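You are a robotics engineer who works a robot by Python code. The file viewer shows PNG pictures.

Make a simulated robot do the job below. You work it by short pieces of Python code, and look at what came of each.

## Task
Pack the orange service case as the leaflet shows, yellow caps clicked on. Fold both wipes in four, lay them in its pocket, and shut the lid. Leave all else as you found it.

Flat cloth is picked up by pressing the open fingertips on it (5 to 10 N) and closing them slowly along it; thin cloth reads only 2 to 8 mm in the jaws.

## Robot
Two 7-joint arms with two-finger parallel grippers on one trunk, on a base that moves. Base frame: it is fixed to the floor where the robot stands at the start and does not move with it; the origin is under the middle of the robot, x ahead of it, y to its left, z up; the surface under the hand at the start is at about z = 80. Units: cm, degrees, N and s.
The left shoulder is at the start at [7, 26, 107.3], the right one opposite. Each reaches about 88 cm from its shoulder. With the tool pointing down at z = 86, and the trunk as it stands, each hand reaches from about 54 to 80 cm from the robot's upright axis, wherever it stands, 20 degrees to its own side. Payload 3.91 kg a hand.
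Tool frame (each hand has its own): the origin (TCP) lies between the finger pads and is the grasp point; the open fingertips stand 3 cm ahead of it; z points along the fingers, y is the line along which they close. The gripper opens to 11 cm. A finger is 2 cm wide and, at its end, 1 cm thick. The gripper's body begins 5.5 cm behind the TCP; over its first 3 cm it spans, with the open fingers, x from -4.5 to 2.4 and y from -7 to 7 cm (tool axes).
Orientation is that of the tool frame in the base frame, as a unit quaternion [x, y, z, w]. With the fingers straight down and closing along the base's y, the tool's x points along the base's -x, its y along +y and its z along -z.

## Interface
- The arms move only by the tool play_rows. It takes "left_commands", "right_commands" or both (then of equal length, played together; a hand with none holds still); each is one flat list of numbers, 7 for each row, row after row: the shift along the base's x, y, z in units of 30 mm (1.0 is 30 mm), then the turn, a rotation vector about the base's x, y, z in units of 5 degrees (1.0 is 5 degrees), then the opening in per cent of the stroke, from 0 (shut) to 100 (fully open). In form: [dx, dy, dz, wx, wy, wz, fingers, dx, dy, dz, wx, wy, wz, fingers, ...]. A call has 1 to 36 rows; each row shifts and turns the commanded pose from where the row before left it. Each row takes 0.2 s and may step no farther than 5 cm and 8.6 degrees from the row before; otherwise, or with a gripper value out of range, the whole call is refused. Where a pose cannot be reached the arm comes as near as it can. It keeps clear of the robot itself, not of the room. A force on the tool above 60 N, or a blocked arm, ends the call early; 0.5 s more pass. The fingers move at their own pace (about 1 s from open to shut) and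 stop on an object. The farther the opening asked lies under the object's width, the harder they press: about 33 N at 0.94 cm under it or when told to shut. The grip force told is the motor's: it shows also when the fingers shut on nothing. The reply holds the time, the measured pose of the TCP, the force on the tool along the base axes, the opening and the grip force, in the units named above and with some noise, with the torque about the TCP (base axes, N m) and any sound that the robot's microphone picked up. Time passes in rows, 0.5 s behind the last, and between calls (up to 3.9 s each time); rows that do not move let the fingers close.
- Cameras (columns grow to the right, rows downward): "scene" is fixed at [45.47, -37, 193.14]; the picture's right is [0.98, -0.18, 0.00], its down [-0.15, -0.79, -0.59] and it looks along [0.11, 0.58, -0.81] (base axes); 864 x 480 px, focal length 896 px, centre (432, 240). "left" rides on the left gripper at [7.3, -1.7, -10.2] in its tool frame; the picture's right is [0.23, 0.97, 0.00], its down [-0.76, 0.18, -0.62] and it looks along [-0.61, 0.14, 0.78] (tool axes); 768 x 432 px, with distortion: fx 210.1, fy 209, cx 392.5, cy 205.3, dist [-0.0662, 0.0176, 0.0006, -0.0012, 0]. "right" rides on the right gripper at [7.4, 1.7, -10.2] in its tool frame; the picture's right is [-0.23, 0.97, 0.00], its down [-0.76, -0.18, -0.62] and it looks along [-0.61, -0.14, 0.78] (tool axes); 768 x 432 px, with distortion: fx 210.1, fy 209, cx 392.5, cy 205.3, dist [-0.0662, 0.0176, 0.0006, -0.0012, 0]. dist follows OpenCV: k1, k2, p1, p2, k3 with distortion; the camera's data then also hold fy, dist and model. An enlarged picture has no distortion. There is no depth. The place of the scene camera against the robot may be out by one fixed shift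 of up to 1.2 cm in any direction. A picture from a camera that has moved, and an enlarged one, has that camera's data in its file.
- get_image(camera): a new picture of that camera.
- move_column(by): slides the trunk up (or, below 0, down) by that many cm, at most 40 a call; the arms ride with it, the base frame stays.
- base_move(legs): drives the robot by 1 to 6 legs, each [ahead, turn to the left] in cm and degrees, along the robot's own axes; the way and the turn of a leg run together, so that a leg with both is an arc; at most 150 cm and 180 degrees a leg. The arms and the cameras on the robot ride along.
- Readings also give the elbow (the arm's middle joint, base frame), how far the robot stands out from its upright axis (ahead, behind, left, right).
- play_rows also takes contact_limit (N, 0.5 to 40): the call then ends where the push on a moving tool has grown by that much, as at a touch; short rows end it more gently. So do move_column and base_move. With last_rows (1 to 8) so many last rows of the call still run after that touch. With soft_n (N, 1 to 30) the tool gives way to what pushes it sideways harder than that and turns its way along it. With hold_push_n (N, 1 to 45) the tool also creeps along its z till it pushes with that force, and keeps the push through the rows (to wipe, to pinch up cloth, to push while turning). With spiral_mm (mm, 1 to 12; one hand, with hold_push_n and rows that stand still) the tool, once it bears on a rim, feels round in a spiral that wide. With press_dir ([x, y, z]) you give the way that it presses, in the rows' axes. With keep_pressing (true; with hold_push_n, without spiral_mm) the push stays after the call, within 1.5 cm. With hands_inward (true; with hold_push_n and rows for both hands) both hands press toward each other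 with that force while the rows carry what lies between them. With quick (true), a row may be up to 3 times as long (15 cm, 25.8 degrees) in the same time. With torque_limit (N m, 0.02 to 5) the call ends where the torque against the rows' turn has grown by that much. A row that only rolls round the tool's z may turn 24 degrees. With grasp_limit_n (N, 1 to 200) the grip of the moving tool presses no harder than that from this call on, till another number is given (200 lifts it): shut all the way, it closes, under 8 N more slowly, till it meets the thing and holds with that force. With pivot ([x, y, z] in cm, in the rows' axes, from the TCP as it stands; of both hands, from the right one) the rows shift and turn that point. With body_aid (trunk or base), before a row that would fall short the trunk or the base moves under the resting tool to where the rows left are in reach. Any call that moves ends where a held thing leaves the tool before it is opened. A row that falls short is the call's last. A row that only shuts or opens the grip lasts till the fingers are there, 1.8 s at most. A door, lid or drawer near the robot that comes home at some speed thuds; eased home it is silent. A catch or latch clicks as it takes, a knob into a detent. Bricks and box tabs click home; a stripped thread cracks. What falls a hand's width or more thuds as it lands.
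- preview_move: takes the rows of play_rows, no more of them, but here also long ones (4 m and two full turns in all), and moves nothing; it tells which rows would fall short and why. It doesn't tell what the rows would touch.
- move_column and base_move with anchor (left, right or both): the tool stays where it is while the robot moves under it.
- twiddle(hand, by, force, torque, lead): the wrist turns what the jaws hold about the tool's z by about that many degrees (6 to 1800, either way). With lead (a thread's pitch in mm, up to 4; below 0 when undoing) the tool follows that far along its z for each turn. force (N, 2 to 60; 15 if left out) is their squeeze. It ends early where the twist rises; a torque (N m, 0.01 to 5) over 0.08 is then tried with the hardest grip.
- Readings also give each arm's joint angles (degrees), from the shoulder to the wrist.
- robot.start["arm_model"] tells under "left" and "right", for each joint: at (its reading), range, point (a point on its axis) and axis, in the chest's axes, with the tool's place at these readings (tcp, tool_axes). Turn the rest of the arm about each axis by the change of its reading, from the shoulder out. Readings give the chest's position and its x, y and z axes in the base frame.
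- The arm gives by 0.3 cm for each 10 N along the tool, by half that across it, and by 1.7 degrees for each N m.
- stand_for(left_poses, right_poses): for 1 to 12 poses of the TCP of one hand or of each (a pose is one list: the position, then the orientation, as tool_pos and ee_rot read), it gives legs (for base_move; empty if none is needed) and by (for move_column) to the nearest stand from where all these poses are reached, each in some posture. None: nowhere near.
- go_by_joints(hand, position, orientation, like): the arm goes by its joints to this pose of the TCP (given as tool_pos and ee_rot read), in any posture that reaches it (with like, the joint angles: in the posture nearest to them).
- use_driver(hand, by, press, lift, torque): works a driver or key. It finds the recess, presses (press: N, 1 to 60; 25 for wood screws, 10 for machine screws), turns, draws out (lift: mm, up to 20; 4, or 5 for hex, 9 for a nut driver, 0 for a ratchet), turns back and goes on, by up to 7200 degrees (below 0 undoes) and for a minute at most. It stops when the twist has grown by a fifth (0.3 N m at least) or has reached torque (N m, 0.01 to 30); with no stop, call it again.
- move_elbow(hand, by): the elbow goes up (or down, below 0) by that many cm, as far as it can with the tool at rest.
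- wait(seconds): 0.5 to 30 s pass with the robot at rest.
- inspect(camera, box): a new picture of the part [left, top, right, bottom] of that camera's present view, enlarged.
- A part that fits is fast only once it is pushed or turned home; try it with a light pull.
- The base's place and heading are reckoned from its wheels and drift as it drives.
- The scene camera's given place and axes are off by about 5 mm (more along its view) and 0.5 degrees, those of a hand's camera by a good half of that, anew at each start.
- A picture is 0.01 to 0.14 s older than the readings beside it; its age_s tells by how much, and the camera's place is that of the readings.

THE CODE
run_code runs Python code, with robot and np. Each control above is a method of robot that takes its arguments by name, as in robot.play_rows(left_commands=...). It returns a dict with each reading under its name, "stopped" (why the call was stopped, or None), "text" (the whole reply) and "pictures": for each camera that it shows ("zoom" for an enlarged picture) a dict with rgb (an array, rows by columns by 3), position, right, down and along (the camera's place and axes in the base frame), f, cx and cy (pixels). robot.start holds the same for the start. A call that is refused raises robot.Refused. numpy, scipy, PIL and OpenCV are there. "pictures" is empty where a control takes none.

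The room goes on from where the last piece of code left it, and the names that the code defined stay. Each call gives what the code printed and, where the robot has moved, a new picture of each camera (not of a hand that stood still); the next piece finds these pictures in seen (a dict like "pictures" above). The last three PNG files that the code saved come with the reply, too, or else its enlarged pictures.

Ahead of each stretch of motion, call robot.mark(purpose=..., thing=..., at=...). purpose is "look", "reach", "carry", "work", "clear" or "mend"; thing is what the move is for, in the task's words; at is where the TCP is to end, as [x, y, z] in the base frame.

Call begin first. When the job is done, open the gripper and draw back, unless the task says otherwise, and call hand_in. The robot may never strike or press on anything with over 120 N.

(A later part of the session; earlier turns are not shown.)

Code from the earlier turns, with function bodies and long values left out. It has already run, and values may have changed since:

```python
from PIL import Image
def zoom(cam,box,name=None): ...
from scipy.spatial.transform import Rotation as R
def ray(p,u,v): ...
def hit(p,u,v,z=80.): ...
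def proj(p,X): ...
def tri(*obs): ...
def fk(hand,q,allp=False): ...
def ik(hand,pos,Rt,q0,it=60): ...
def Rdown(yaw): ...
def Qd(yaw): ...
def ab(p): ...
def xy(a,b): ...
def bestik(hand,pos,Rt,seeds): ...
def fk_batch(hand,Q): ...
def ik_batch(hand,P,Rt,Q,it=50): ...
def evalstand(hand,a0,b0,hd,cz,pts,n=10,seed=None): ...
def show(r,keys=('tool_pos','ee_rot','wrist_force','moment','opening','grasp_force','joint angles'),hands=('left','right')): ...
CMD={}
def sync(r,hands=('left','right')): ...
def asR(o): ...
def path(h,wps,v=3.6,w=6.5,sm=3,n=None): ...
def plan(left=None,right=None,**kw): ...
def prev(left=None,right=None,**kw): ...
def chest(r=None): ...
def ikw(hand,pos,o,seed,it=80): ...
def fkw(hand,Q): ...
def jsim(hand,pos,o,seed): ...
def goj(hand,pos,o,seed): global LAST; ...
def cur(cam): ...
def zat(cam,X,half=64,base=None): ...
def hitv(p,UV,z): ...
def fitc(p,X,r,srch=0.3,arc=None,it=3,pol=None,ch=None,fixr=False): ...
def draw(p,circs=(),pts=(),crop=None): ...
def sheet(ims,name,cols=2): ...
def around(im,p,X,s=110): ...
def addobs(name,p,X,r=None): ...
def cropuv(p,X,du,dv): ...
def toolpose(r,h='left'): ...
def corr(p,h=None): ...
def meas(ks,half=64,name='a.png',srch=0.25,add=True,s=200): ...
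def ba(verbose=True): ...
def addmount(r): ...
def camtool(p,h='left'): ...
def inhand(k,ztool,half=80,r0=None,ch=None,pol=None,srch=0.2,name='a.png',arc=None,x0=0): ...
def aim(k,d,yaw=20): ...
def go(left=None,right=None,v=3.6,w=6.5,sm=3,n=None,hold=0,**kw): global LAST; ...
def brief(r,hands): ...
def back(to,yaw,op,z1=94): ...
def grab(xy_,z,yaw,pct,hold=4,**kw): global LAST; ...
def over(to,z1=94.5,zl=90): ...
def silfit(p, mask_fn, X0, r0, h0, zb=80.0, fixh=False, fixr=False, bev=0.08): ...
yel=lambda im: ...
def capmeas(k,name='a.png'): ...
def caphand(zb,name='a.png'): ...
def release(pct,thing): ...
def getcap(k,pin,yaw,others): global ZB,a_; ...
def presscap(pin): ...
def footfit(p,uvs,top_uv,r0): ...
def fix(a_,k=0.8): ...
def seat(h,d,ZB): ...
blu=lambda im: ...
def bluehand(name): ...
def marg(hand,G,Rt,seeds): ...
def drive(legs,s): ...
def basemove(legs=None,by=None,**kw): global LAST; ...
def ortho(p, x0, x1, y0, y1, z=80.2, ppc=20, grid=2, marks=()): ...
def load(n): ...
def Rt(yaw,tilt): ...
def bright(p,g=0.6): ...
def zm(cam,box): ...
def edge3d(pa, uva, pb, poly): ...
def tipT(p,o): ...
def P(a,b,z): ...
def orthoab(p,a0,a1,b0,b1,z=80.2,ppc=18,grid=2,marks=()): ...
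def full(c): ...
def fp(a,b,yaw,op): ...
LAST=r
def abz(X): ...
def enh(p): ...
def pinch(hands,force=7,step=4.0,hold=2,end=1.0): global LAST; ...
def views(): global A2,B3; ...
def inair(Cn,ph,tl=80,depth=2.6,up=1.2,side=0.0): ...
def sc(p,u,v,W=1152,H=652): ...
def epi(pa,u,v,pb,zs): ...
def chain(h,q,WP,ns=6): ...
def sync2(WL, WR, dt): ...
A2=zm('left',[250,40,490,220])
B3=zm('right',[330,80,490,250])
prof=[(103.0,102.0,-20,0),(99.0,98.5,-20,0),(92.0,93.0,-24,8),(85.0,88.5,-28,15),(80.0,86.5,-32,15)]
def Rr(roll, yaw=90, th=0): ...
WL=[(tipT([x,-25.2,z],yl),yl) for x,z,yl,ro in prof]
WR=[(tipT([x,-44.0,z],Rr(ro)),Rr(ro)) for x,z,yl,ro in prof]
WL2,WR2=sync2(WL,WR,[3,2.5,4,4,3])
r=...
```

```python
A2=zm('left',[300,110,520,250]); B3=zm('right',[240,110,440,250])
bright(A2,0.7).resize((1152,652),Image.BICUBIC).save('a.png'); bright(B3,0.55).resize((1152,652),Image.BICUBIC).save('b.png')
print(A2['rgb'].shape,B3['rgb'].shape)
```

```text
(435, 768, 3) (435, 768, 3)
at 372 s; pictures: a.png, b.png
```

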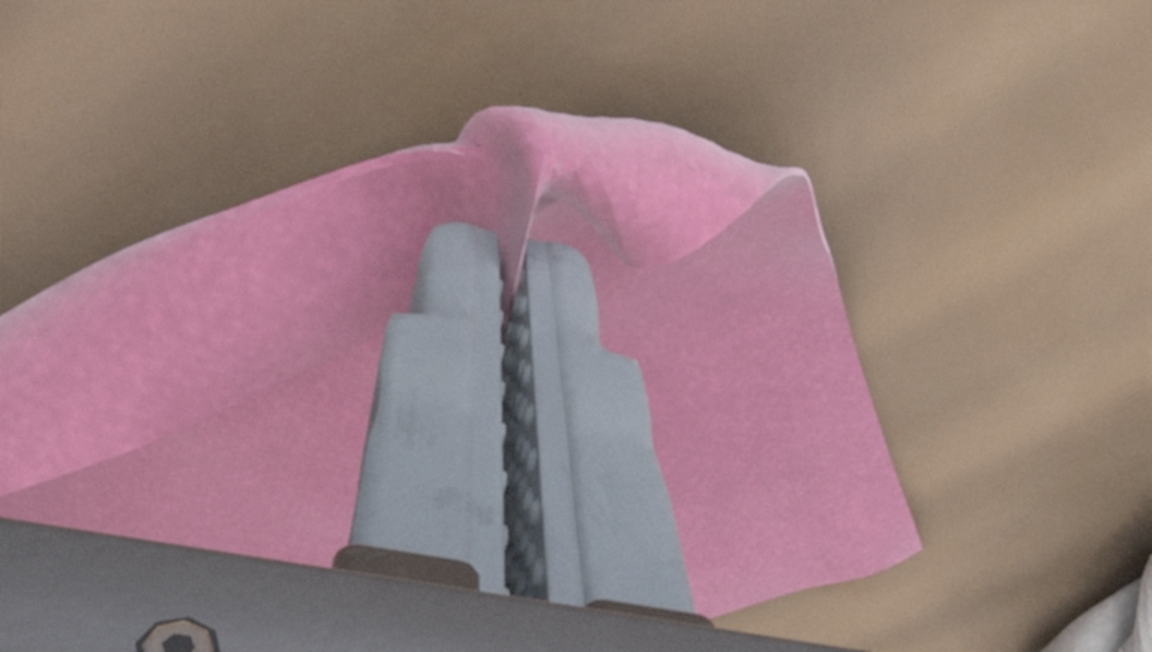

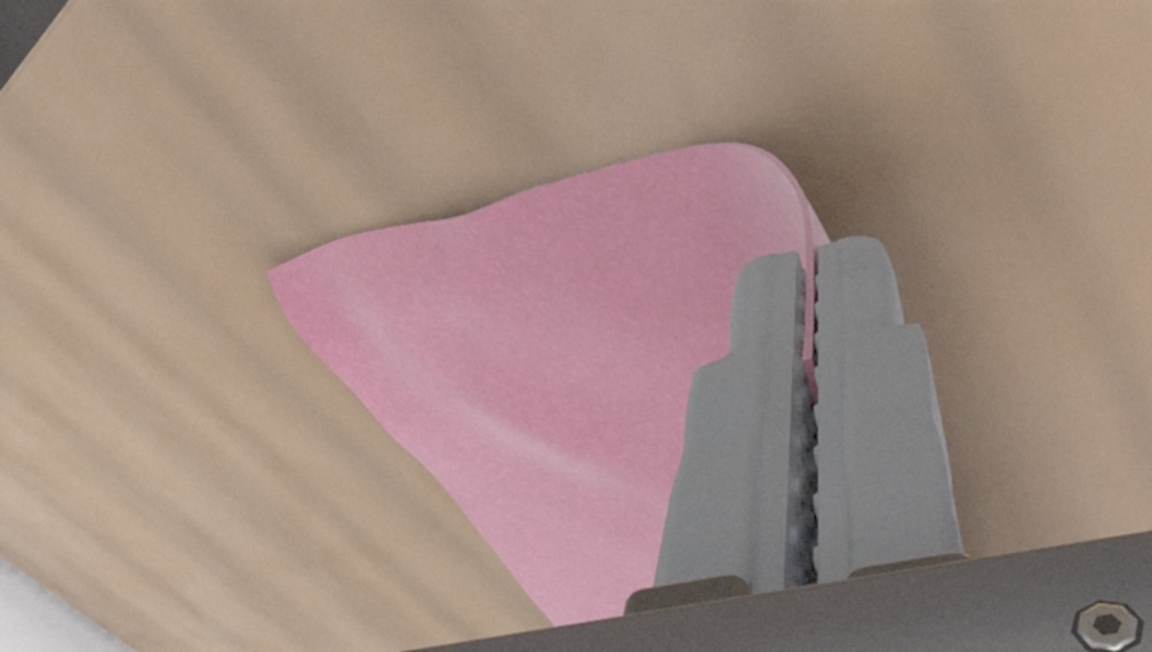

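```python
for n,p,uvs in (('L',A2,[(921,548),(870,575),(710,617),(835,275),(880,420)]),('R',B3,[(267,272),(295,328),(430,470),(553,625),(450,217),(600,167),(720,143)])):
    for uv in uvs: print(n,uv,np.round(hit(*sc(p,*uv),80.2),2), np.round(hit(*sc(p,*uv),80.8),2))
TL=np.array(LAST['left_tool_pos']); ML=R.from_quat(LAST['left_ee_rot']).as_matrix()
TR=np.array(LAST['right_tool_pos']); MR=R.from_quat(LAST['right_ee_rot']).as_matrix()
def ray(p,u,v):
    _,uu,vv=sc(p,u,v); d=np.array(p['along'])+(uu-p['cx'])/p['f']*np.array(p['right'])+(vv-p['cy'])/p['f']*np.array(p['down']); return np.array(p['position']),d/np.linalg.norm(d)
def onmid(p,u,v,T,M_):
    o,d=ray(p,u,v); s=((T-o)@M_[:,1])/(d@M_[:,1]); return (o+s*d-T)@M_
print('right tab corner',onmid(B3,808,360,TR,MR),onmid(B3,815,400,TR,MR),onmid(B3,810,250,TR,MR))
print('left ridge',onmid(A2,508,322,TL,ML),onmid(A2,525,250,TL,ML),onmid(A2,540,180,TL,ML))
for uv in ((637,266),(805,175),(545,200)):
    print(uv,[np.round(hit(*sc(A2,*uv),z),1).tolist() for z in (82,83.5,85,86)])
```

```text
L (921, 548) [ 95.26 -17.51  80.2 ] [ 94.57 -17.68  80.8 ]
L (870, 575) [ 95.92 -19.    80.2 ] [ 95.21 -19.12  80.8 ]
L (710, 617) [ 96.21 -23.8   80.2 ] [ 95.5  -23.78  80.8 ]
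L (835, 275) [ 85.53 -18.86  80.2 ] [ 85.15 -18.98  80.8 ]
L (880, 420) [ 90.15 -18.24  80.2 ] [ 89.62 -18.38  80.8 ]
R (267, 272) [ 98.95 -42.39  80.2 ] [ 98.19 -42.68  80.8 ]
R (295, 328) [ 99.31 -40.48  80.2 ] [ 98.53 -40.83  80.8 ]
R (430, 470) [ 97.68 -34.7   80.2 ] [ 96.95 -35.23  80.8 ]
R (553, 625) [ 96.57 -26.73  80.2 ] [ 95.89 -27.52  80.8 ]
R (450, 217) [ 91.87 -43.41  80.2 ] [ 91.33 -43.67  80.8 ]
R (600, 167) [ 87.08 -44.22  80.2 ] [ 86.69 -44.45  80.8 ]
R (720, 143) [ 83.91 -44.42  80.2 ] [ 83.63 -44.64  80.8 ]
right tab corner [ 1.2   0.   -0.69] [ 0.81  0.   -1.03] [ 1.14 -0.    2.4 ]
left ridge [ 0.47 -0.    1.38] [ 1.48 -0.    1.61] [2.34 0.   1.95]
(637, 266) [[79.6, -26.5, 82.0], [79.1, -26.2, 83.5], [78.5, -25.9, 85.0], [78.2, -25.7, 86.0]]
(805, 175) [[79.2, -24.1, 82.0], [78.7, -24.0, 83.5], [78.2, -23.9, 85.0], [77.8, -23.8, 86.0]]
(545, 200) [[78.4, -27.3, 82.0], [78.0, -26.9, 83.5], [77.5, -26.6, 85.0], [77.2, -26.3, 86.0]]
at 372 s; pictures: none, as the robot has not moved
```

```python
th=7.0; u=np.array([np.cos(np.radians(th)),np.sin(np.radians(th)),0]); n=np.array([-u[1],u[0],0]); Zu=np.array([0,0,1.])
CL=np.array([95.26,-17.51,80]); CR=np.array([98.2,-42.7,80])
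def lean(o,d,deg):
    # lean the hand's body toward horizontal direction d by deg (tips trail)
    ax=np.cross(Zu,d); return R.from_rotvec(np.radians(deg)*ax/np.linalg.norm(ax))*asR(o)
tl=CMD['left'][0]-3*Zu; tr=CMD['right'][0]+3*CMD['right'][1].as_matrix()[:,2]
print('now',(tl-CL)@u,(tl-CL)@n,(tr-CR)@u,(tr-CR)@n)
PL=[(-12.5,-5.0,8.0,-28,0),(-8.0,-4.0,7.0,-20,4),(-4.0,-3.5,4.5,-10,10),(-1.8,-3.3,1.8,-2,15)]
PR=[(-14.5,1.1,7.5,0),(-10.0,1.2,6.6,15),(-6.3,1.2,4.3,30),(-4.2,1.2,1.9,40)]
WL=[];WR=[]
for (a_,b_,h_,yw,le),(c_,d_,k_,ro) in zip(PL,PR):
    oL=lean(yw,n,le); oR=lean(90+th,u,ro)
    pl=CL+a_*u+b_*n+h_*Zu; pr=CR+c_*u+d_*n+k_*Zu; print(np.round(pl,1),np.round(pr,1),round(np.linalg.norm(pl-pr),1))
    WL.append((tipT(pl,oL),oL)); WR.append((tipT(pr,oR),oR))
WL2,WR2=sync2(WL,WR,3.0)
r=prev(left=WL2,right=WR2,w=8.4)
if 'every row' in r['text']:
    robot.mark(purpose="work",thing="pink wipe",at=[float(x) for x in WR[-1][0]])
    r=go(left=WL2,right=WR2,w=8.4)
    A2=zm('left',[290,70,510,250]); B3=zm('right',[290,70,510,250])
    bright(A2,0.7).resize((1152,652),Image.BICUBIC).save('a.png'); bright(B3,0.55).resize((1152,652),Image.BICUBIC).save('b.png')
```

```text
now -16.083429524832162 -5.772953725759213 -18.222770106298753 0.9277120528399685
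[ 83.5 -24.   88. ] [ 83.7 -43.4  87.5] 19.4
[ 87.8 -22.5  87. ] [ 88.1 -42.7  86.6] 20.3
[ 91.7 -21.5  84.5] [ 91.8 -42.3  84.3] 20.8
[ 93.9 -21.   81.8] [ 93.9 -42.   81.9] 21.0
{'left': 14, 'right': 14} right hand would fall short: row 11, 12, 13, 14 (row 11: joint 3 at its end (1 is at the shoulder); short by 0.9 cm and 2.0 degrees; another posture of the arm reaches the last pose; with body_aid the robot looks for a place from which the rows are in reach)
at 372 s; pictures: scene
```

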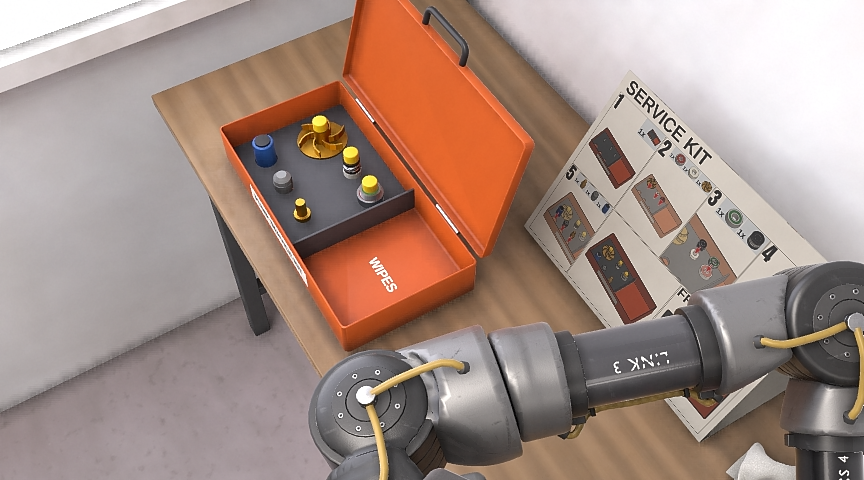

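```python
def foldpath(PL,PR):
    WL=[];WR=[]
    for (a_,b_,h_,yw,le),(c_,d_,k_,ro) in zip(PL,PR):
        oL=lean(yw,n,le); oR=lean(90+th,u,ro)
        pl=CL+a_*u+b_*n+h_*Zu; pr=CR+c_*u+d_*n+k_*Zu
        WL.append((tipT(pl,oL),oL)); WR.append((tipT(pr,oR),oR))
    return WL,WR
for mx in (30,24,18):
    PR=[(-14.5,1.1,7.5,-3),(-10.0,1.2,6.6,mx*.35),(-6.3,1.2,4.3,mx*.75),(-4.3,1.2,1.9,mx)]
    WL,WR=foldpath(PL,PR); WL2,WR2=sync2(WL,WR,3.0); r=prev(left=WL2,right=WR2,w=8.4)
    chain('right',np.array(LAST['right_joint angles']),WR,3)
print(robot.start['arm_model']['right']['range'])
```

```text
{'left': 14, 'right': 14} right hand would fall short: row 13, 14 (row 13: joint 3 at its end (1 is at the shoulder); short by 0.6 cm and 1.0 degrees; another posture of the arm reaches the last pose; with body_aid the robot looks for a place from which the rows are in reach)
   right [ 83.5 -43.4  90.5] [100, 12, -122, 117, -60, -7, 94] 0.0 24.4
   right [ 88.7 -42.7  89.5] [98, 9, -123, 93, -61, 16, 77] 0.0 23.4
   right [ 92.9 -42.1  87.1] [92, -3, -131, 62, -66, 39, 57] 0.0 16.5
   right [ 95.3 -41.9  84.5] [87, -15, -147, 39, -55, 70, 54] 7.8 0.0
{'left': 14, 'right': 14} every row is in reach
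   right [ 83.5 -43.4  90.5] [100, 12, -122, 117, -60, -7, 94] 0.0 24.4
   right [ 88.6 -42.7  89.6] [98, 9, -122, 95, -60, 13, 78] 0.0 23.7
   right [ 92.7 -42.2  87.2] [93, 1, -127, 70, -64, 31, 62] 0.0 19.8
   right [ 95.  -41.9  84.6] [87, -10, -139, 44, -68, 49, 48] 0.0 8.3
{'left': 14, 'right': 14} every row is in reach
   right [ 83.5 -43.4  90.5] [100, 12, -122, 117, -60, -7, 94] 0.0 24.4
   right [ 88.5 -42.7  89.6] [98, 10, -122, 98, -60, 10, 79] 0.0 24.0
   right [ 92.5 -42.2  87.2] [94, 4, -125, 76, -63, 24, 66] 0.0 21.4
   right [ 94.7 -41.9  84.8] [89, -3, -129, 58, -66, 34, 55] 0.0 18.1
[[-66.0, 170.0], [-23.0, 147.0], [-147.0, 147.0], [2.0, 144.0], [-84.0, 84.0], [-115.0, 115.0], [-172.0, 172.0]]
at 372 s; pictures: scene
```

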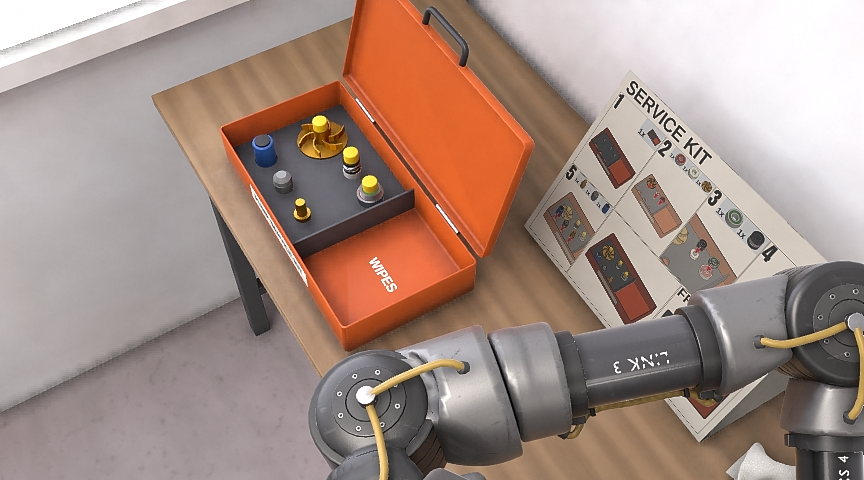

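```python
mx=18
PR=[(-14.5,1.1,7.5,-3),(-10.0,1.2,6.6,mx*.35),(-6.3,1.2,4.3,mx*.75),(-4.4,1.2,1.9,mx)]
WL,WR=foldpath(PL,PR); WL2,WR2=sync2(WL,WR,3.2)
robot.mark(purpose="work",thing="pink wipe",at=[float(x) for x in WR[-1][0]])
r=go(left=WL2,right=WR2,w=8.4)
A2=zm('left',[290,70,510,250]); B3=zm('right',[290,70,510,250])
bright(A2,0.7).resize((1152,652),Image.BICUBIC).save('a.png'); bright(B3,0.55).resize((1152,652),Image.BICUBIC).save('b.png')
```

```text
left pos [93.87, -20.38, 84.76] yaw -2.5 z [0.035, -0.262, -0.964] F [0.0, -6.0, 0.6] M [-0.08, -0.02, -0.03] open 0.26 grip 29.6 q [87, 21, -116, 92, -48, 0, 158]
right pos [94.55, -41.68, 84.66] yaw 97.2 z [-0.306, -0.027, -0.952] F [0.4, 5.0, -0.6] M [0.12, 0.03, -0.04] open 0.2 grip 33.0 q [89, -2, -129, 59, -65, 33, 56]
t 375.5 []
at 376 s; pictures: scene, right, left, a.png, b.png
```

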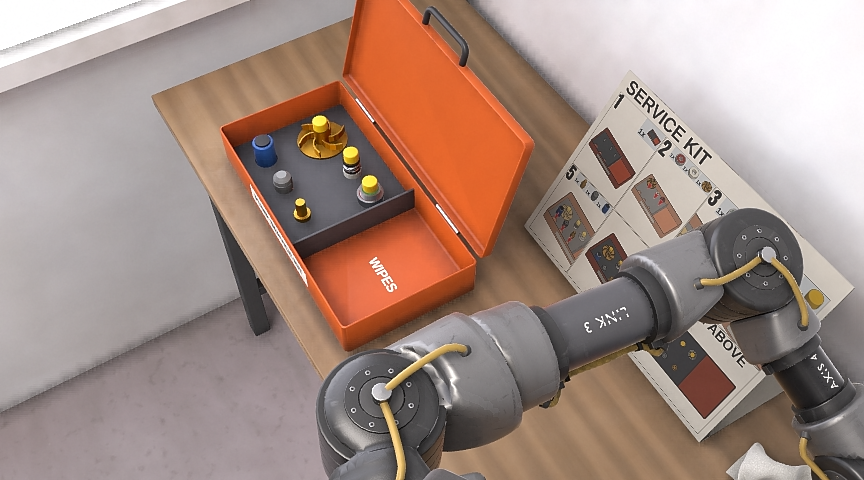

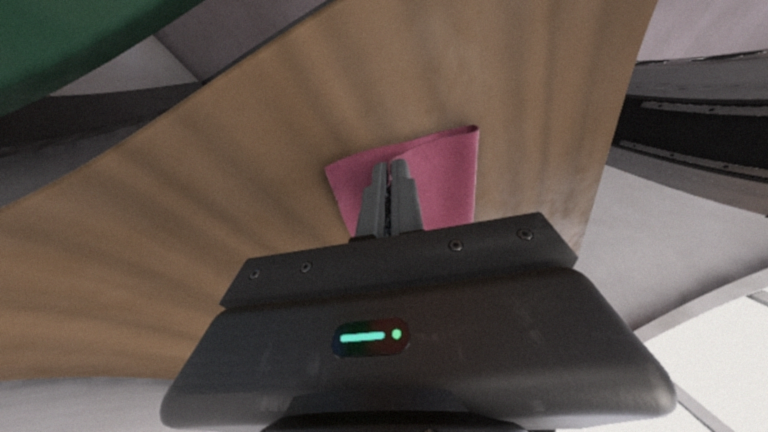

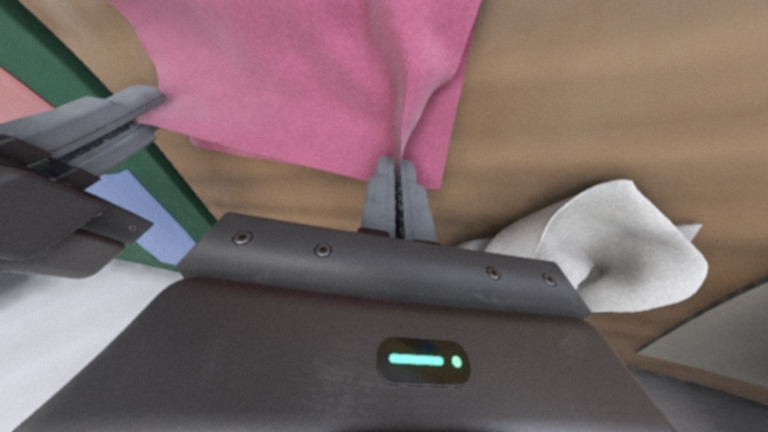

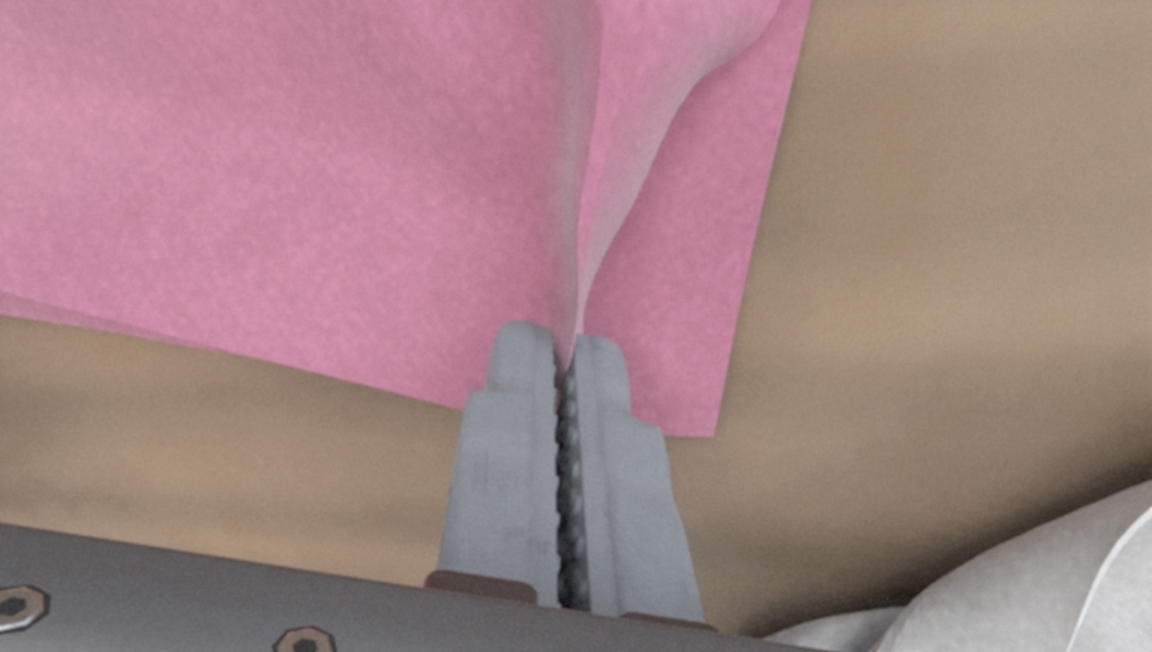

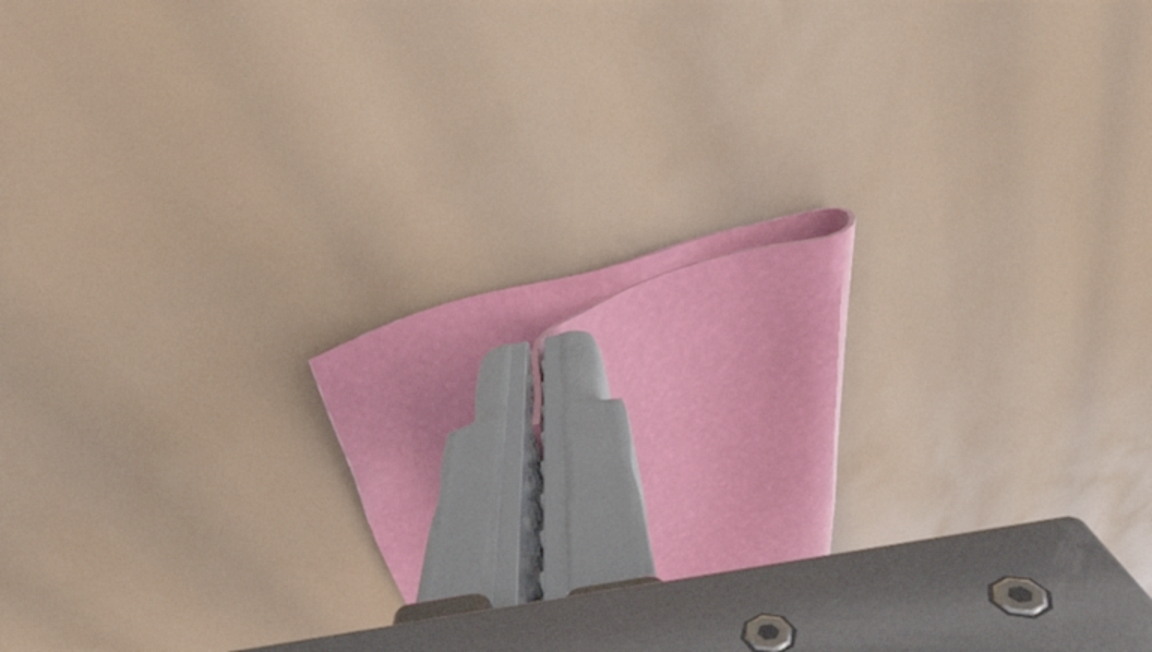

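```python
for nn,p,uvs in (('L',A2,[(714,436),(812,0),(465,410),(220,350),(0,315),(0,292)]),('R',B3,[(310,360),(405,600),(560,278),(835,208),(850,225),(830,550),(700,262)])):
    for uv in uvs:
        o=[]
        for z in (80.2,81,82):
            X=hit(*sc(p,*uv),z); o.append(np.round([(X-CL)@u,(X-CL)@n],2).tolist())
        print(nn,uv,o)
print((CR-CL)@u,(CR-CL)@n)
Lf=full('left'); print([np.round([(X-CL)@u,(X-CL)@n],2) for X in [hit(Lf,190,137,80.2)]])
```

```text
L (714, 436) [[-2.46, -5.72], [-2.82, -5.44], [-3.28, -5.09]]
L (812, 0) [[-7.85, -4.55], [-7.91, -4.34], [-7.99, -4.06]]
L (465, 410) [[-2.19, -9.76], [-2.57, -9.25], [-3.04, -8.62]]
L (220, 350) [[-2.49, -13.98], [-2.85, -13.24], [-3.3, -12.31]]
L (0, 315) [[-2.44, -18.17], [-2.8, -17.19], [-3.26, -15.97]]
L (0, 292) [[-2.83, -17.98], [-3.18, -17.01], [-3.6, -15.81]]
R (310, 360) [[0.75, -28.16], [0.61, -28.34], [0.44, -28.57]]
R (405, 600) [[1.13, -24.77], [0.97, -25.14], [0.77, -25.59]]
R (560, 278) [[-2.47, -28.15], [-2.44, -28.34], [-2.4, -28.57]]
R (835, 208) [[-6.17, -27.92], [-5.94, -28.11], [-5.65, -28.36]]
R (850, 225) [[-6.33, -27.66], [-6.09, -27.87], [-5.79, -28.13]]
R (830, 550) [[-5.0, -23.16], [-4.84, -23.61], [-4.62, -24.18]]
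R (700, 262) [[-4.25, -27.81], [-4.12, -28.01], [-3.96, -28.26]]
-0.15180307455018063 -25.360533429456034
[array([ -3.81, -29.21])]
at 376 s; pictures: none, as the robot has not moved
```

```python
print(A2['f'],A2['cx'],A2['cy'],A2['position'],A2['rgb'].shape)
print(proj(A2,CL+(-1.8)*u-3.3*n+1.8*Zu))
```

```text
485.6 364.6 328.9 [ 86.42 -19.23  94.59] (435, 768, 3)
[375.39 247.67]
at 376 s; pictures: none, as the robot has not moved
```

```python
def ray(p,u,v):
    x=(u-p['cx'])/p['f']; y=(v-p['cy'])/p.get('fy',p['f'])
    if p.get('dist') is not None:
        k1,k2,p1,p2,k3=p['dist']; x0,y0=x,y
        for _ in range(30):
            r2=x*x+y*y; s=1+k1*r2+k2*r2**2+k3*r2**3
            x,y=(x0-2*p1*x*y-p2*(r2+2*x*x))/s,(y0-p1*(r2+2*y*y)-2*p2*x*y)/s
    d=np.array(p['along'])+x*np.array(p['right'])+y*np.array(p['down'])
    return np.array(p['position'],float),d/np.linalg.norm(d)
def onmid(p,u,v,T,M_):
    o,d=ray(*sc(p,u,v)); s=((T-o)@M_[:,1])/(d@M_[:,1]); return (o+s*d-T)@M_
print(proj(Lf,hit(Lf,100,50,80)))
for nn,p,uvs in (('L',A2,[(714,436),(812,0),(465,410),(220,350),(0,315),(0,292)]),('R',B3,[(310,360),(405,600),(560,278),(835,208),(850,225),(830,550),(700,262)])):
    for uv in uvs:
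        o=[]
        for z in (80.2,81,82):
            X=hit(*sc(p,*uv),z); o.append(np.round([(X-CL)@u,(X-CL)@n],2).tolist())
        print(nn,uv,o)
print([np.round([(X-CL)@u,(X-CL)@n],2) for X in [hit(Lf,190,137,80.2)]])
```

```text
[99.94 49.99]
L (714, 436) [[0.02, -0.03], [-0.48, -0.06], [-1.11, -0.1]]
L (812, 0) [[-8.19, -0.16], [-8.24, -0.18], [-8.29, -0.22]]
L (465, 410) [[0.66, -6.01], [0.12, -5.71], [-0.55, -5.33]]
L (220, 350) [[0.33, -12.71], [-0.19, -12.04], [-0.83, -11.2]]
L (0, 315) [[0.61, -19.64], [0.07, -18.58], [-0.59, -17.26]]
L (0, 292) [[-0.12, -19.29], [-0.62, -18.25], [-1.23, -16.95]]
R (310, 360) [[0.01, -25.32], [-0.09, -25.65], [-0.21, -26.07]]
R (405, 600) [[0.53, -18.02], [0.4, -18.75], [0.24, -19.66]]
R (560, 278) [[-5.63, -25.18], [-5.43, -25.52], [-5.17, -25.95]]
R (835, 208) [[-12.49, -24.54], [-11.92, -24.92], [-11.21, -25.39]]
R (850, 225) [[-12.92, -23.99], [-12.33, -24.4], [-11.59, -24.91]]
R (830, 550) [[-12.64, -13.04], [-12.06, -14.04], [-11.34, -15.28]]
R (700, 262) [[-8.96, -24.41], [-8.58, -24.79], [-8.1, -25.27]]
[array([ -0.54, -25.51])]
at 376 s; pictures: none, as the robot has not moved
```

```python
oL=CMD['left'][1]; oR=CMD['right'][1]
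def PLp(a_,b_,h_,o): return tipT(CL+a_*u+b_*n+h_*Zu,o)
def PRp(a_,b_,h_,o): return tipT(CR+a_*u+b_*n+h_*Zu,o)
oL2=lean(0,n,8); oR2=lean(90+th,u,8)
WL=[(PLp(-1.8,-3.3,1.6,oL),oL,14),(PLp(-1.8,-2.2,1.4,oL),oL,26),(PLp(-1.8,1.0,1.3,oL2),oL2,26)]
WR=[(PRp(-4.2,1.2,1.7,oR),oR,14),(PRp(-3.2,1.2,1.5,oR),oR,22),(PRp(0.8,1.2,1.3,oR2),oR2,22)]
WL2,WR2=sync2(WL,WR,[2,2,4])
r=prev(left=WL2,right=WR2,sm=2)
ok='every row' in r['text']
if ok:
    robot.mark(purpose="clear",thing="pink wipe",at=[float(x) for x in WL[-1][0]])
    r=go(left=WL2,right=WR2,sm=2)
    Mid=CL-6.3*u-12.65*n
    oV=lean(90+th,-n,15)
    WL=[(PLp(-2.5,1.0,6,3),3,35),(tipT(Mid+10*Zu,5),5,50)]
    WR=[(PRp(0,0,6,90+th),90+th,25),(PRp(-6,-8,14,oV),oV,25)]
    WL2,WR2=sync2(WL,WR,[2,5])
    r=prev(left=WL2,right=WR2)
    if 'every row' in r['text']:
        robot.mark(purpose="reach",thing="pink wipe",at=[float(x) for x in WL[-1][0]])
        r=go(left=WL2,right=WR2)
```

```text
{'left': 9, 'right': 9} every row is in reach
left pos [93.38, -16.34, 84.35] yaw -0.1 z [0.018, -0.142, -0.99] F [0.3, -0.6, 0.0] M [0.07, 0.04, -0.01] open 2.87 grip 0.0 q [87, 23, -115, 92, -56, -2, 159]
right pos [99.25, -41.35, 84.15] yaw 97.0 z [-0.142, -0.016, -0.99] F [0.3, -0.5, -0.3] M [0.07, 0.05, 0.0] open 2.51 grip 0.1 q [88, -3, -126, 54, -63, 25, 54]
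t 378.9 []
{'left': 9, 'right': 9} left hand would fall short: row 6, 7, 8 (row 6: joint 5, 7 at its end (1 is at the shoulder); short by 0.9 cm and 0.0 degrees; another posture of the arm reaches the last pose; with body_aid the robot looks for a place from which the rows are in reach)
at 379 s; pictures: scene, right, left
```

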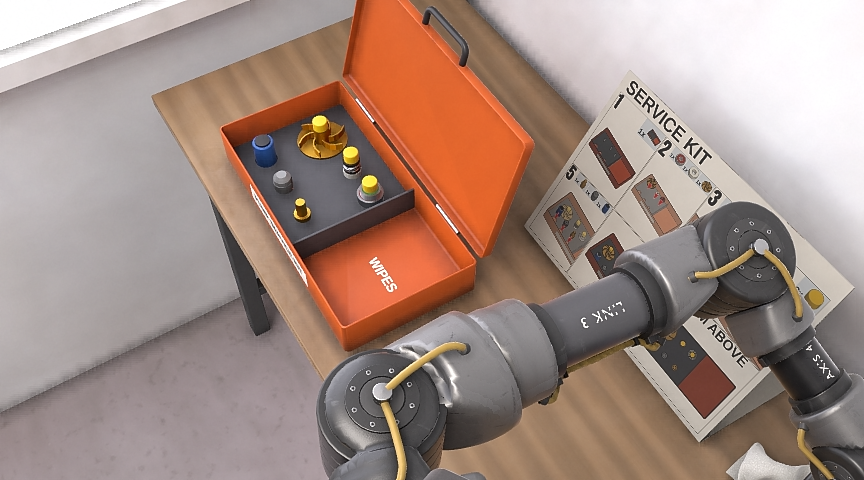

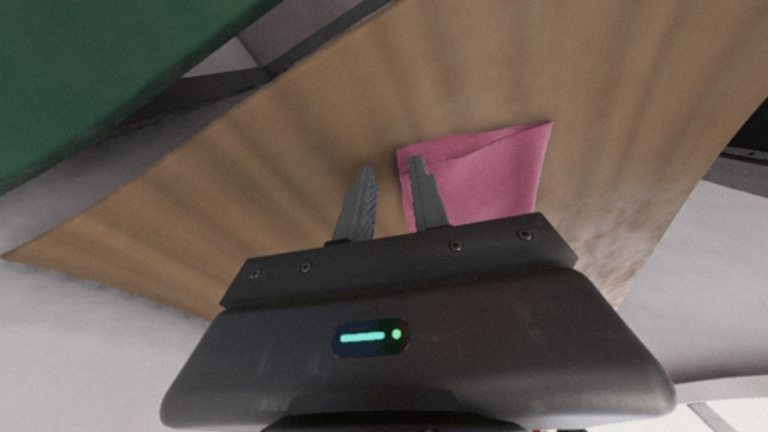

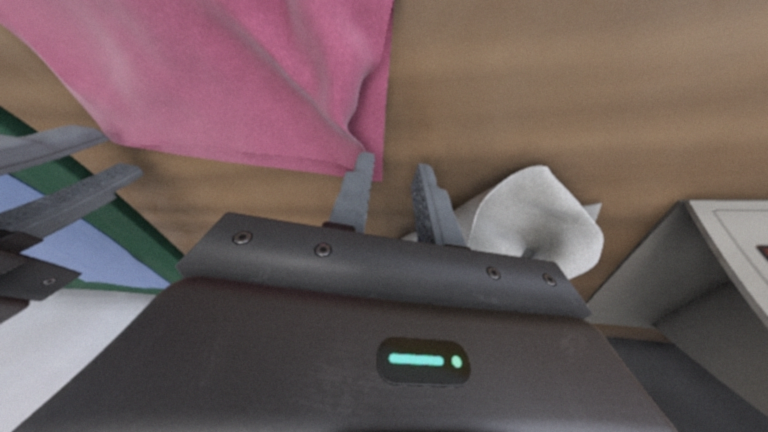

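```python
A2=zm('left',[200,0,480,220]); B3=zm('right',[370,100,570,240])
bright(A2,0.7).resize((1152,652),Image.BICUBIC).save('a.png'); bright(B3,0.55).resize((1152,652),Image.BICUBIC).save('b.png')
Lf=full('left'); Rf=full('right')
sheet([ortho(p,78,104,-48,-12,z=80.4,ppc=18) for p in (Lf,Rf)],'c.png',2)
```

```text
at 379 s; pictures: a.png, b.png, c.png
```

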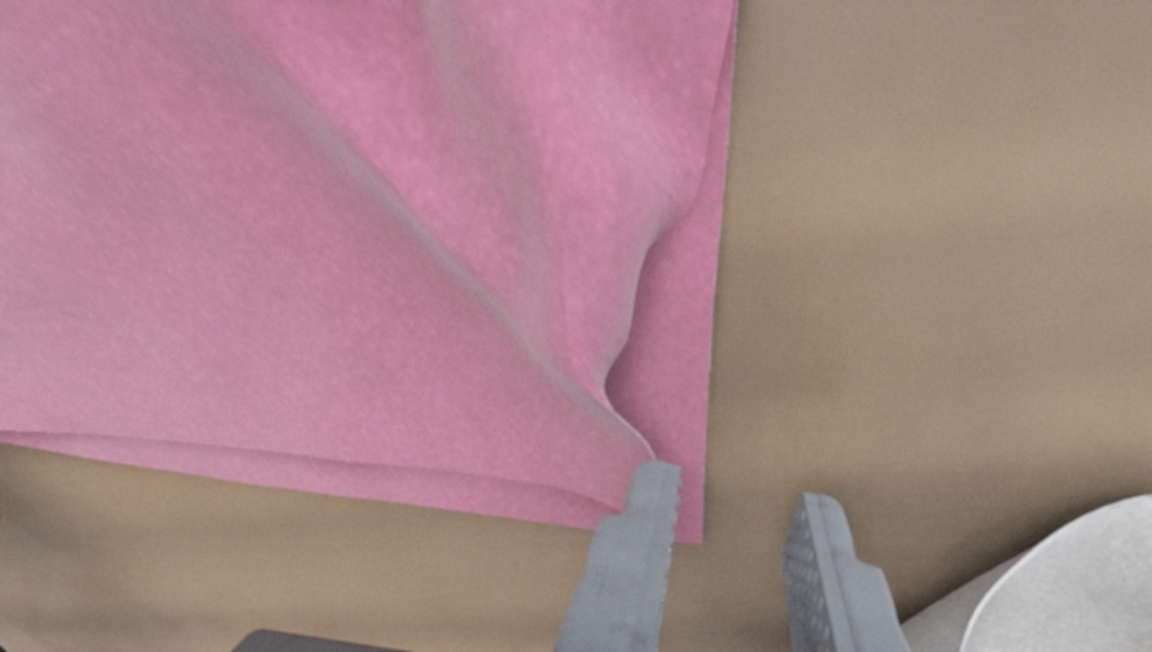

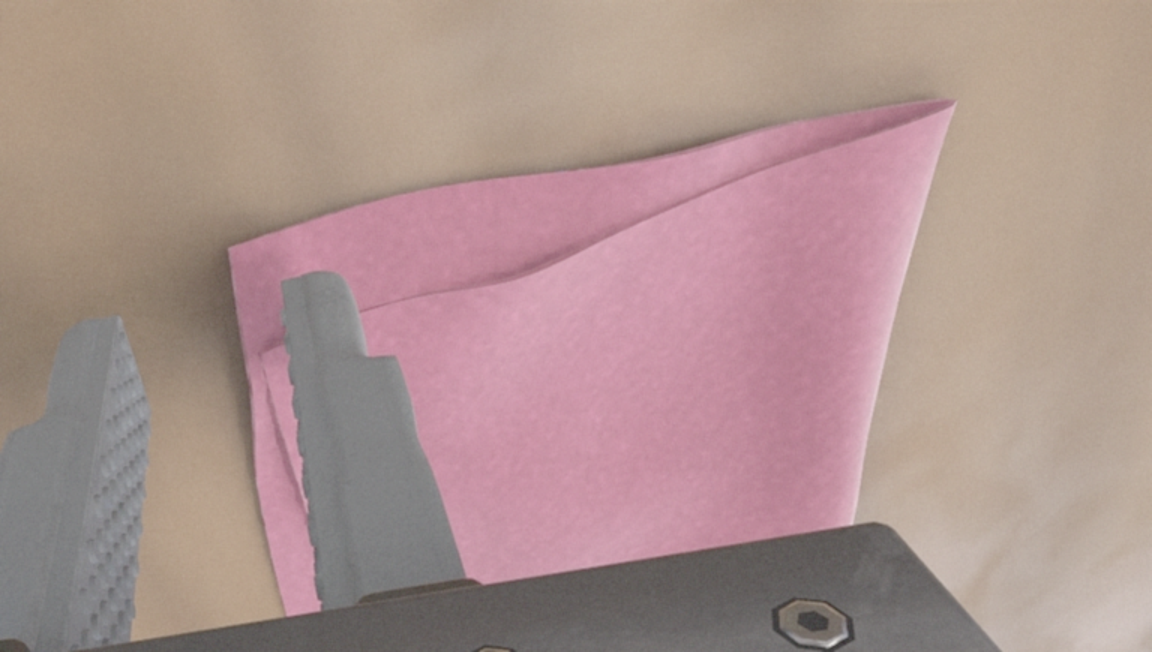

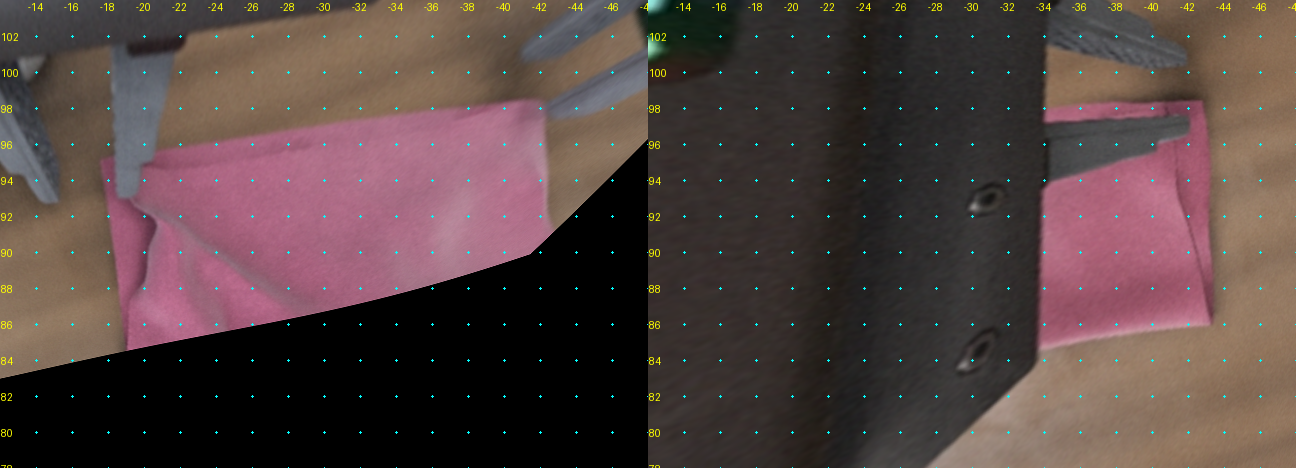

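```python
def ikc(hand,pos,o,seed,c,hd,it=80):
    Rb=R.from_euler('z',hd,degrees=True).as_matrix()
    Q,e,m=ik_batch(hand,((np.array(pos,float)-c)@Rb)[None],Rb.T@asR(o).as_matrix(),np.array([seed],float),it)
    return Q[0],e[0],m[0]
c0,Rb0=chest(); print(c0,Rb0,LAST['trunk travel left (down, up)'])
qL=np.array(LAST['left_joint angles'])
Mid=CL-6.3*u-12.65*n
for dz in (0,6,12):
    c=c0+[0,0,dz]; print('dz',dz)
    for yw,seed in ((7,qL),(-173,qL-[0,0,0,0,0,0,180])):
        q=seed
        for nm,p,y2 in (('pre',Mid+10*Zu,yw),('pinch',Mid+3.3*Zu,yw),('lift',Mid+22*Zu,yw-10),('pk hi',P(69,19,104),-70 if yw==7 else 110),('pk lo',P(58,19,84.5),-70 if yw==7 else 110)):
            if nm=='pk hi': q=q-[0,0,0,0,0,0,70]
            q,e,m=ikc('left',p,y2,q,c,-0.2); print('  ',yw,nm,np.round(q).astype(int).tolist(),round(float(e),2),round(float(m),1))
```

```text
[ 40.33 -31.76 124.34] [[ 1.  0.  0.]
 [-0.  1.  0.]
 [-0. -0.  1.]] [-75.3, 18.7]
dz 0
   7 pre [83, 1, -94, 82, -84, -7, 172] 2.01 0.0
   7 pinch [76, 0, -98, 75, -78, -11, 172] 0.08 0.0
   7 lift [102, 1, -100, 90, -80, 12, 172] 1.34 0.0
   7 pk hi [22, 123, -62, 99, -50, 25, 14] 0.0 23.6
   7 pk lo [32, 110, -104, 102, -18, 6, 13] 0.0 36.6
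   -173 pre [97, -3, -119, 87, -61, 8, 8] 0.0 20.1
   -173 pinch [87, -3, -119, 80, -61, 2, 2] 0.0 19.6
   -173 lift [114, -2, -119, 94, -59, 22, 3] 0.0 20.9
   -173 pk hi [-1, 131, -67, 101, -19, 30, -154] 0.0 15.9
   -173 pk lo [-26, 110, -77, 102, 14, 6, -154] 0.0 18.5
dz 6
   7 pre [77, 0, -98, 76, -79, -11, 172] 0.29 0.0
   7 pinch [69, -1, -98, 66, -74, -16, 164] 0.0 8.0
   7 lift [95, 1, -102, 88, -78, 6, 172] 0.79 0.0
   7 pk hi [28, 117, -68, 98, -50, 18, 14] 0.0 30.4
   7 pk lo [24, 101, -106, 95, -8, 5, 16] 0.0 40.8
   -173 pre [88, -3, -119, 81, -61, 3, 2] 0.0 19.6
   -173 pinch [78, -4, -117, 70, -62, -3, -6] 0.0 18.8
   -173 lift [106, -2, -119, 92, -60, 15, 1] 0.0 20.5
   -173 pk hi [-6, 125, -67, 100, -14, 24, -153] 0.0 19.3
   -173 pk lo [-26, 101, -71, 95, 7, 5, -156] 0.0 16.4
dz 12
   7 pre [70, -1, -98, 67, -75, -15, 165] 0.0 6.9
   7 pinch [62, -4, -96, 54, -70, -20, 152] 0.0 14.4
   7 lift [89, 0, -105, 84, -75, 0, 171] 0.0 0.6
   7 pk hi [43, 109, -81, 94, -53, 12, 10] 0.0 31.0
   7 pk lo [17, 91, -106, 87, -2, 5, 20] 0.0 41.3
   -173 pre [79, -4, -117, 72, -62, -2, -5] 0.0 19.0
   -173 pinch [68, -6, -113, 57, -61, -8, -17] 0.0 17.3
   -173 lift [97, -3, -119, 87, -61, 8, -2] 0.0 20.1
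   -173 pk hi [-9, 117, -65, 97, -15, 19, -153] 0.0 18.5
   -173 pk lo [-11, 91, -78, 87, -1, 5, -160] 0.0 12.4
at 379 s; pictures: none, as the robot has not moved
```

```python
Mid=CL-6.3*u-12.65*n
oV=lean(90+th,-n,15)
WL=[(PLp(-2.5,0.5,5,-15),-15,32),(tipT(Mid+2.5*u+6.5*n+10*Zu,-95),-95,45),(tipT(Mid+6*Zu,-173),-173,52)]
WR=[(PRp(0,-0.5,5,90+th),90+th,25),(PRp(-4,-6,11,oV),oV,25),(PRp(-6,-9,13,oV),oV,25)]
WL2,WR2=sync2(WL,WR,[2.1,10,10])
r=prev(left=WL2,right=WR2,w=8.3)
if 'every row' in r['text']:
    robot.mark(purpose="reach",thing="pink wipe",at=[float(x) for x in Mid+3.3*Zu])
    r=go(left=WL2,right=WR2,w=8.3)
    Lf=full('left'); Rf=full('right')
    fpm=[Mid+su*u+sn*n for su in (-1,1) for sn in (-3.8,-2.8,2.8,3.8)]
    sheet([ortho(p,78,104,-48,-12,z=80.4,ppc=18,marks=fpm) for p in (Lf,Rf)],'c.png',2)
```

```text
{'left': 25, 'right': 25} every row is in reach
left pos [90.6, -30.91, 89.09] yaw -172.8 z [-0.0, 0.004, -1.0] F [0.2, -0.3, 0.1] M [0.04, 0.02, -0.01] open 5.54 grip 0.0 q [100, -6, -128, 88, -52, 12, 12]
right pos [93.34, -53.25, 95.79] yaw 96.9 z [-0.031, 0.252, -0.967] F [-0.4, 0.0, 0.1] M [0.0, -0.04, -0.01] open 2.81 grip 0.0 q [100, 35, -113, 100, -59, 13, 59]
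t 384.2 []
at 384 s; pictures: scene, right, left, c.png
```

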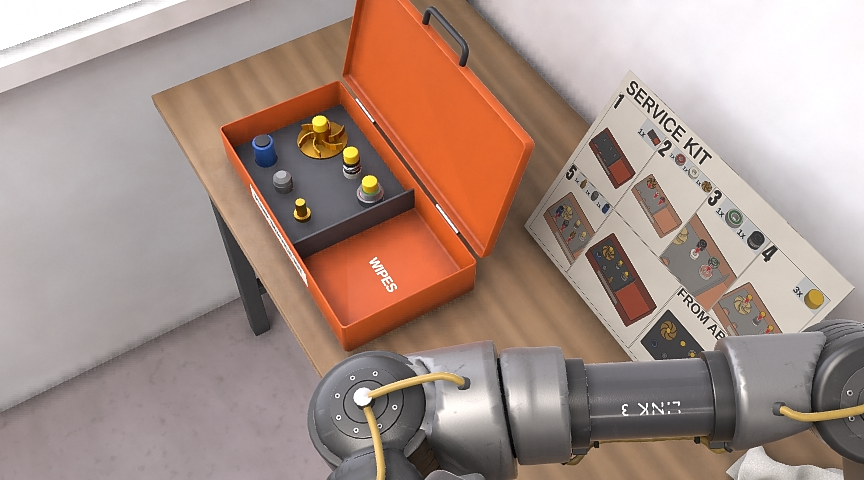

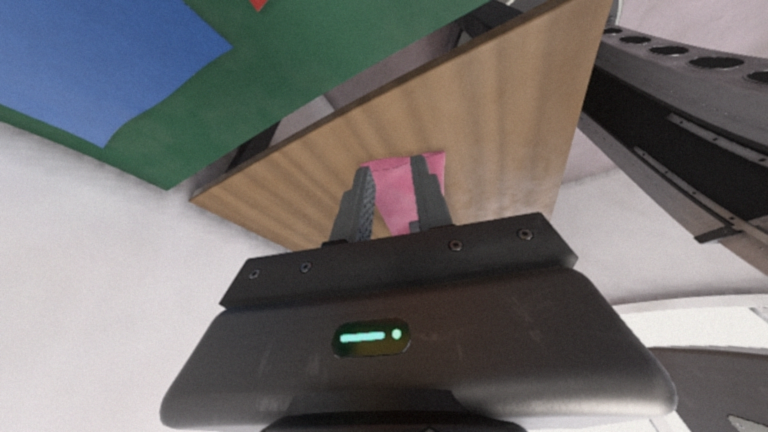

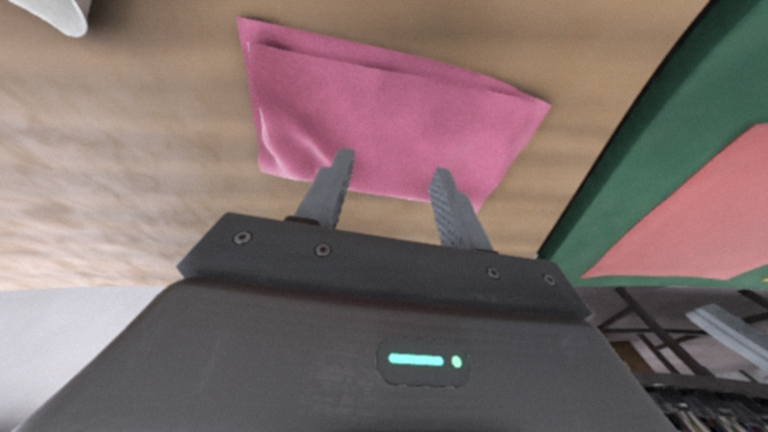

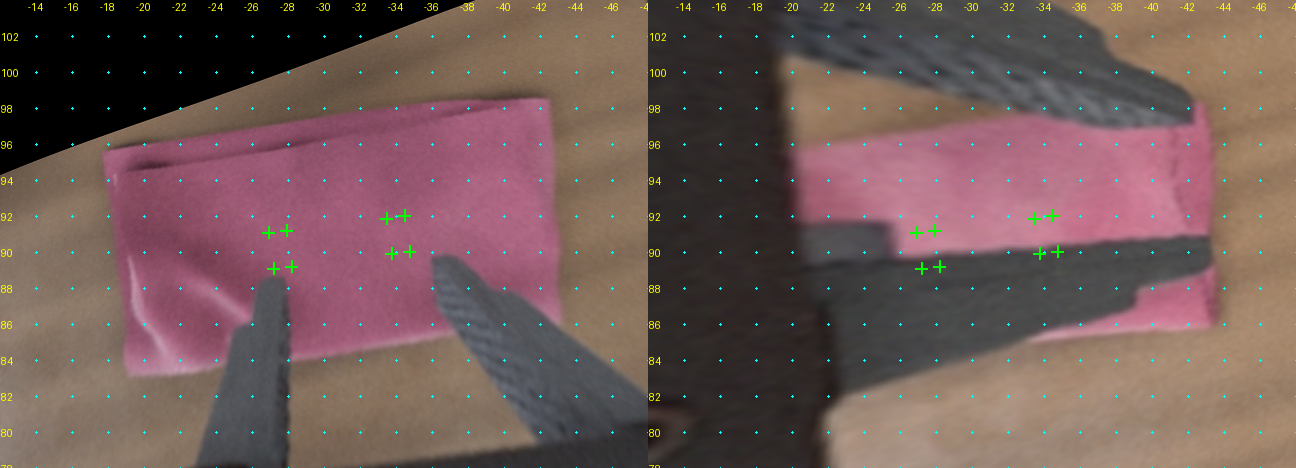

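```python
Mid=np.array([90.6,-30.55,80.])
robot.mark(purpose="work",thing="pink wipe",at=[90.6,-30.55,83.3])
r=go(left=[(Mid+3.55*Zu,-173,55)],v=2.0,sm=2)
r=pinch(['left'],force=8,step=4,hold=2,end=0)
A2=zm('left',[230,20,570,230]); B3=zm('right',[340,130,470,240])
bright(A2,0.7).resize((1152,652),Image.BICUBIC).save('a.png'); bright(B3,0.55).resize((1152,652),Image.BICUBIC).save('b.png')
```

```text
left pos [90.72, -30.57, 83.62] yaw -172.8 z [-0.002, 0.006, -1.0] F [-0.1, -0.5, 0.2] M [0.06, -0.02, -0.01] open 6.14 grip 0.1 q [92, -6, -128, 82, -52, 8, 7]
t 385.7 []
left pos [90.68, -30.66, 83.19] yaw -172.7 z [-0.0, 0.002, -1.0] F [0.8, -1.6, 7.8] M [0.05, -0.03, 0.0] open 0.53 grip 3.7 q [92, -6, -128, 81, -52, 7, 7]
t 396.9 []
at 397 s; pictures: scene, left, a.png, b.png
```

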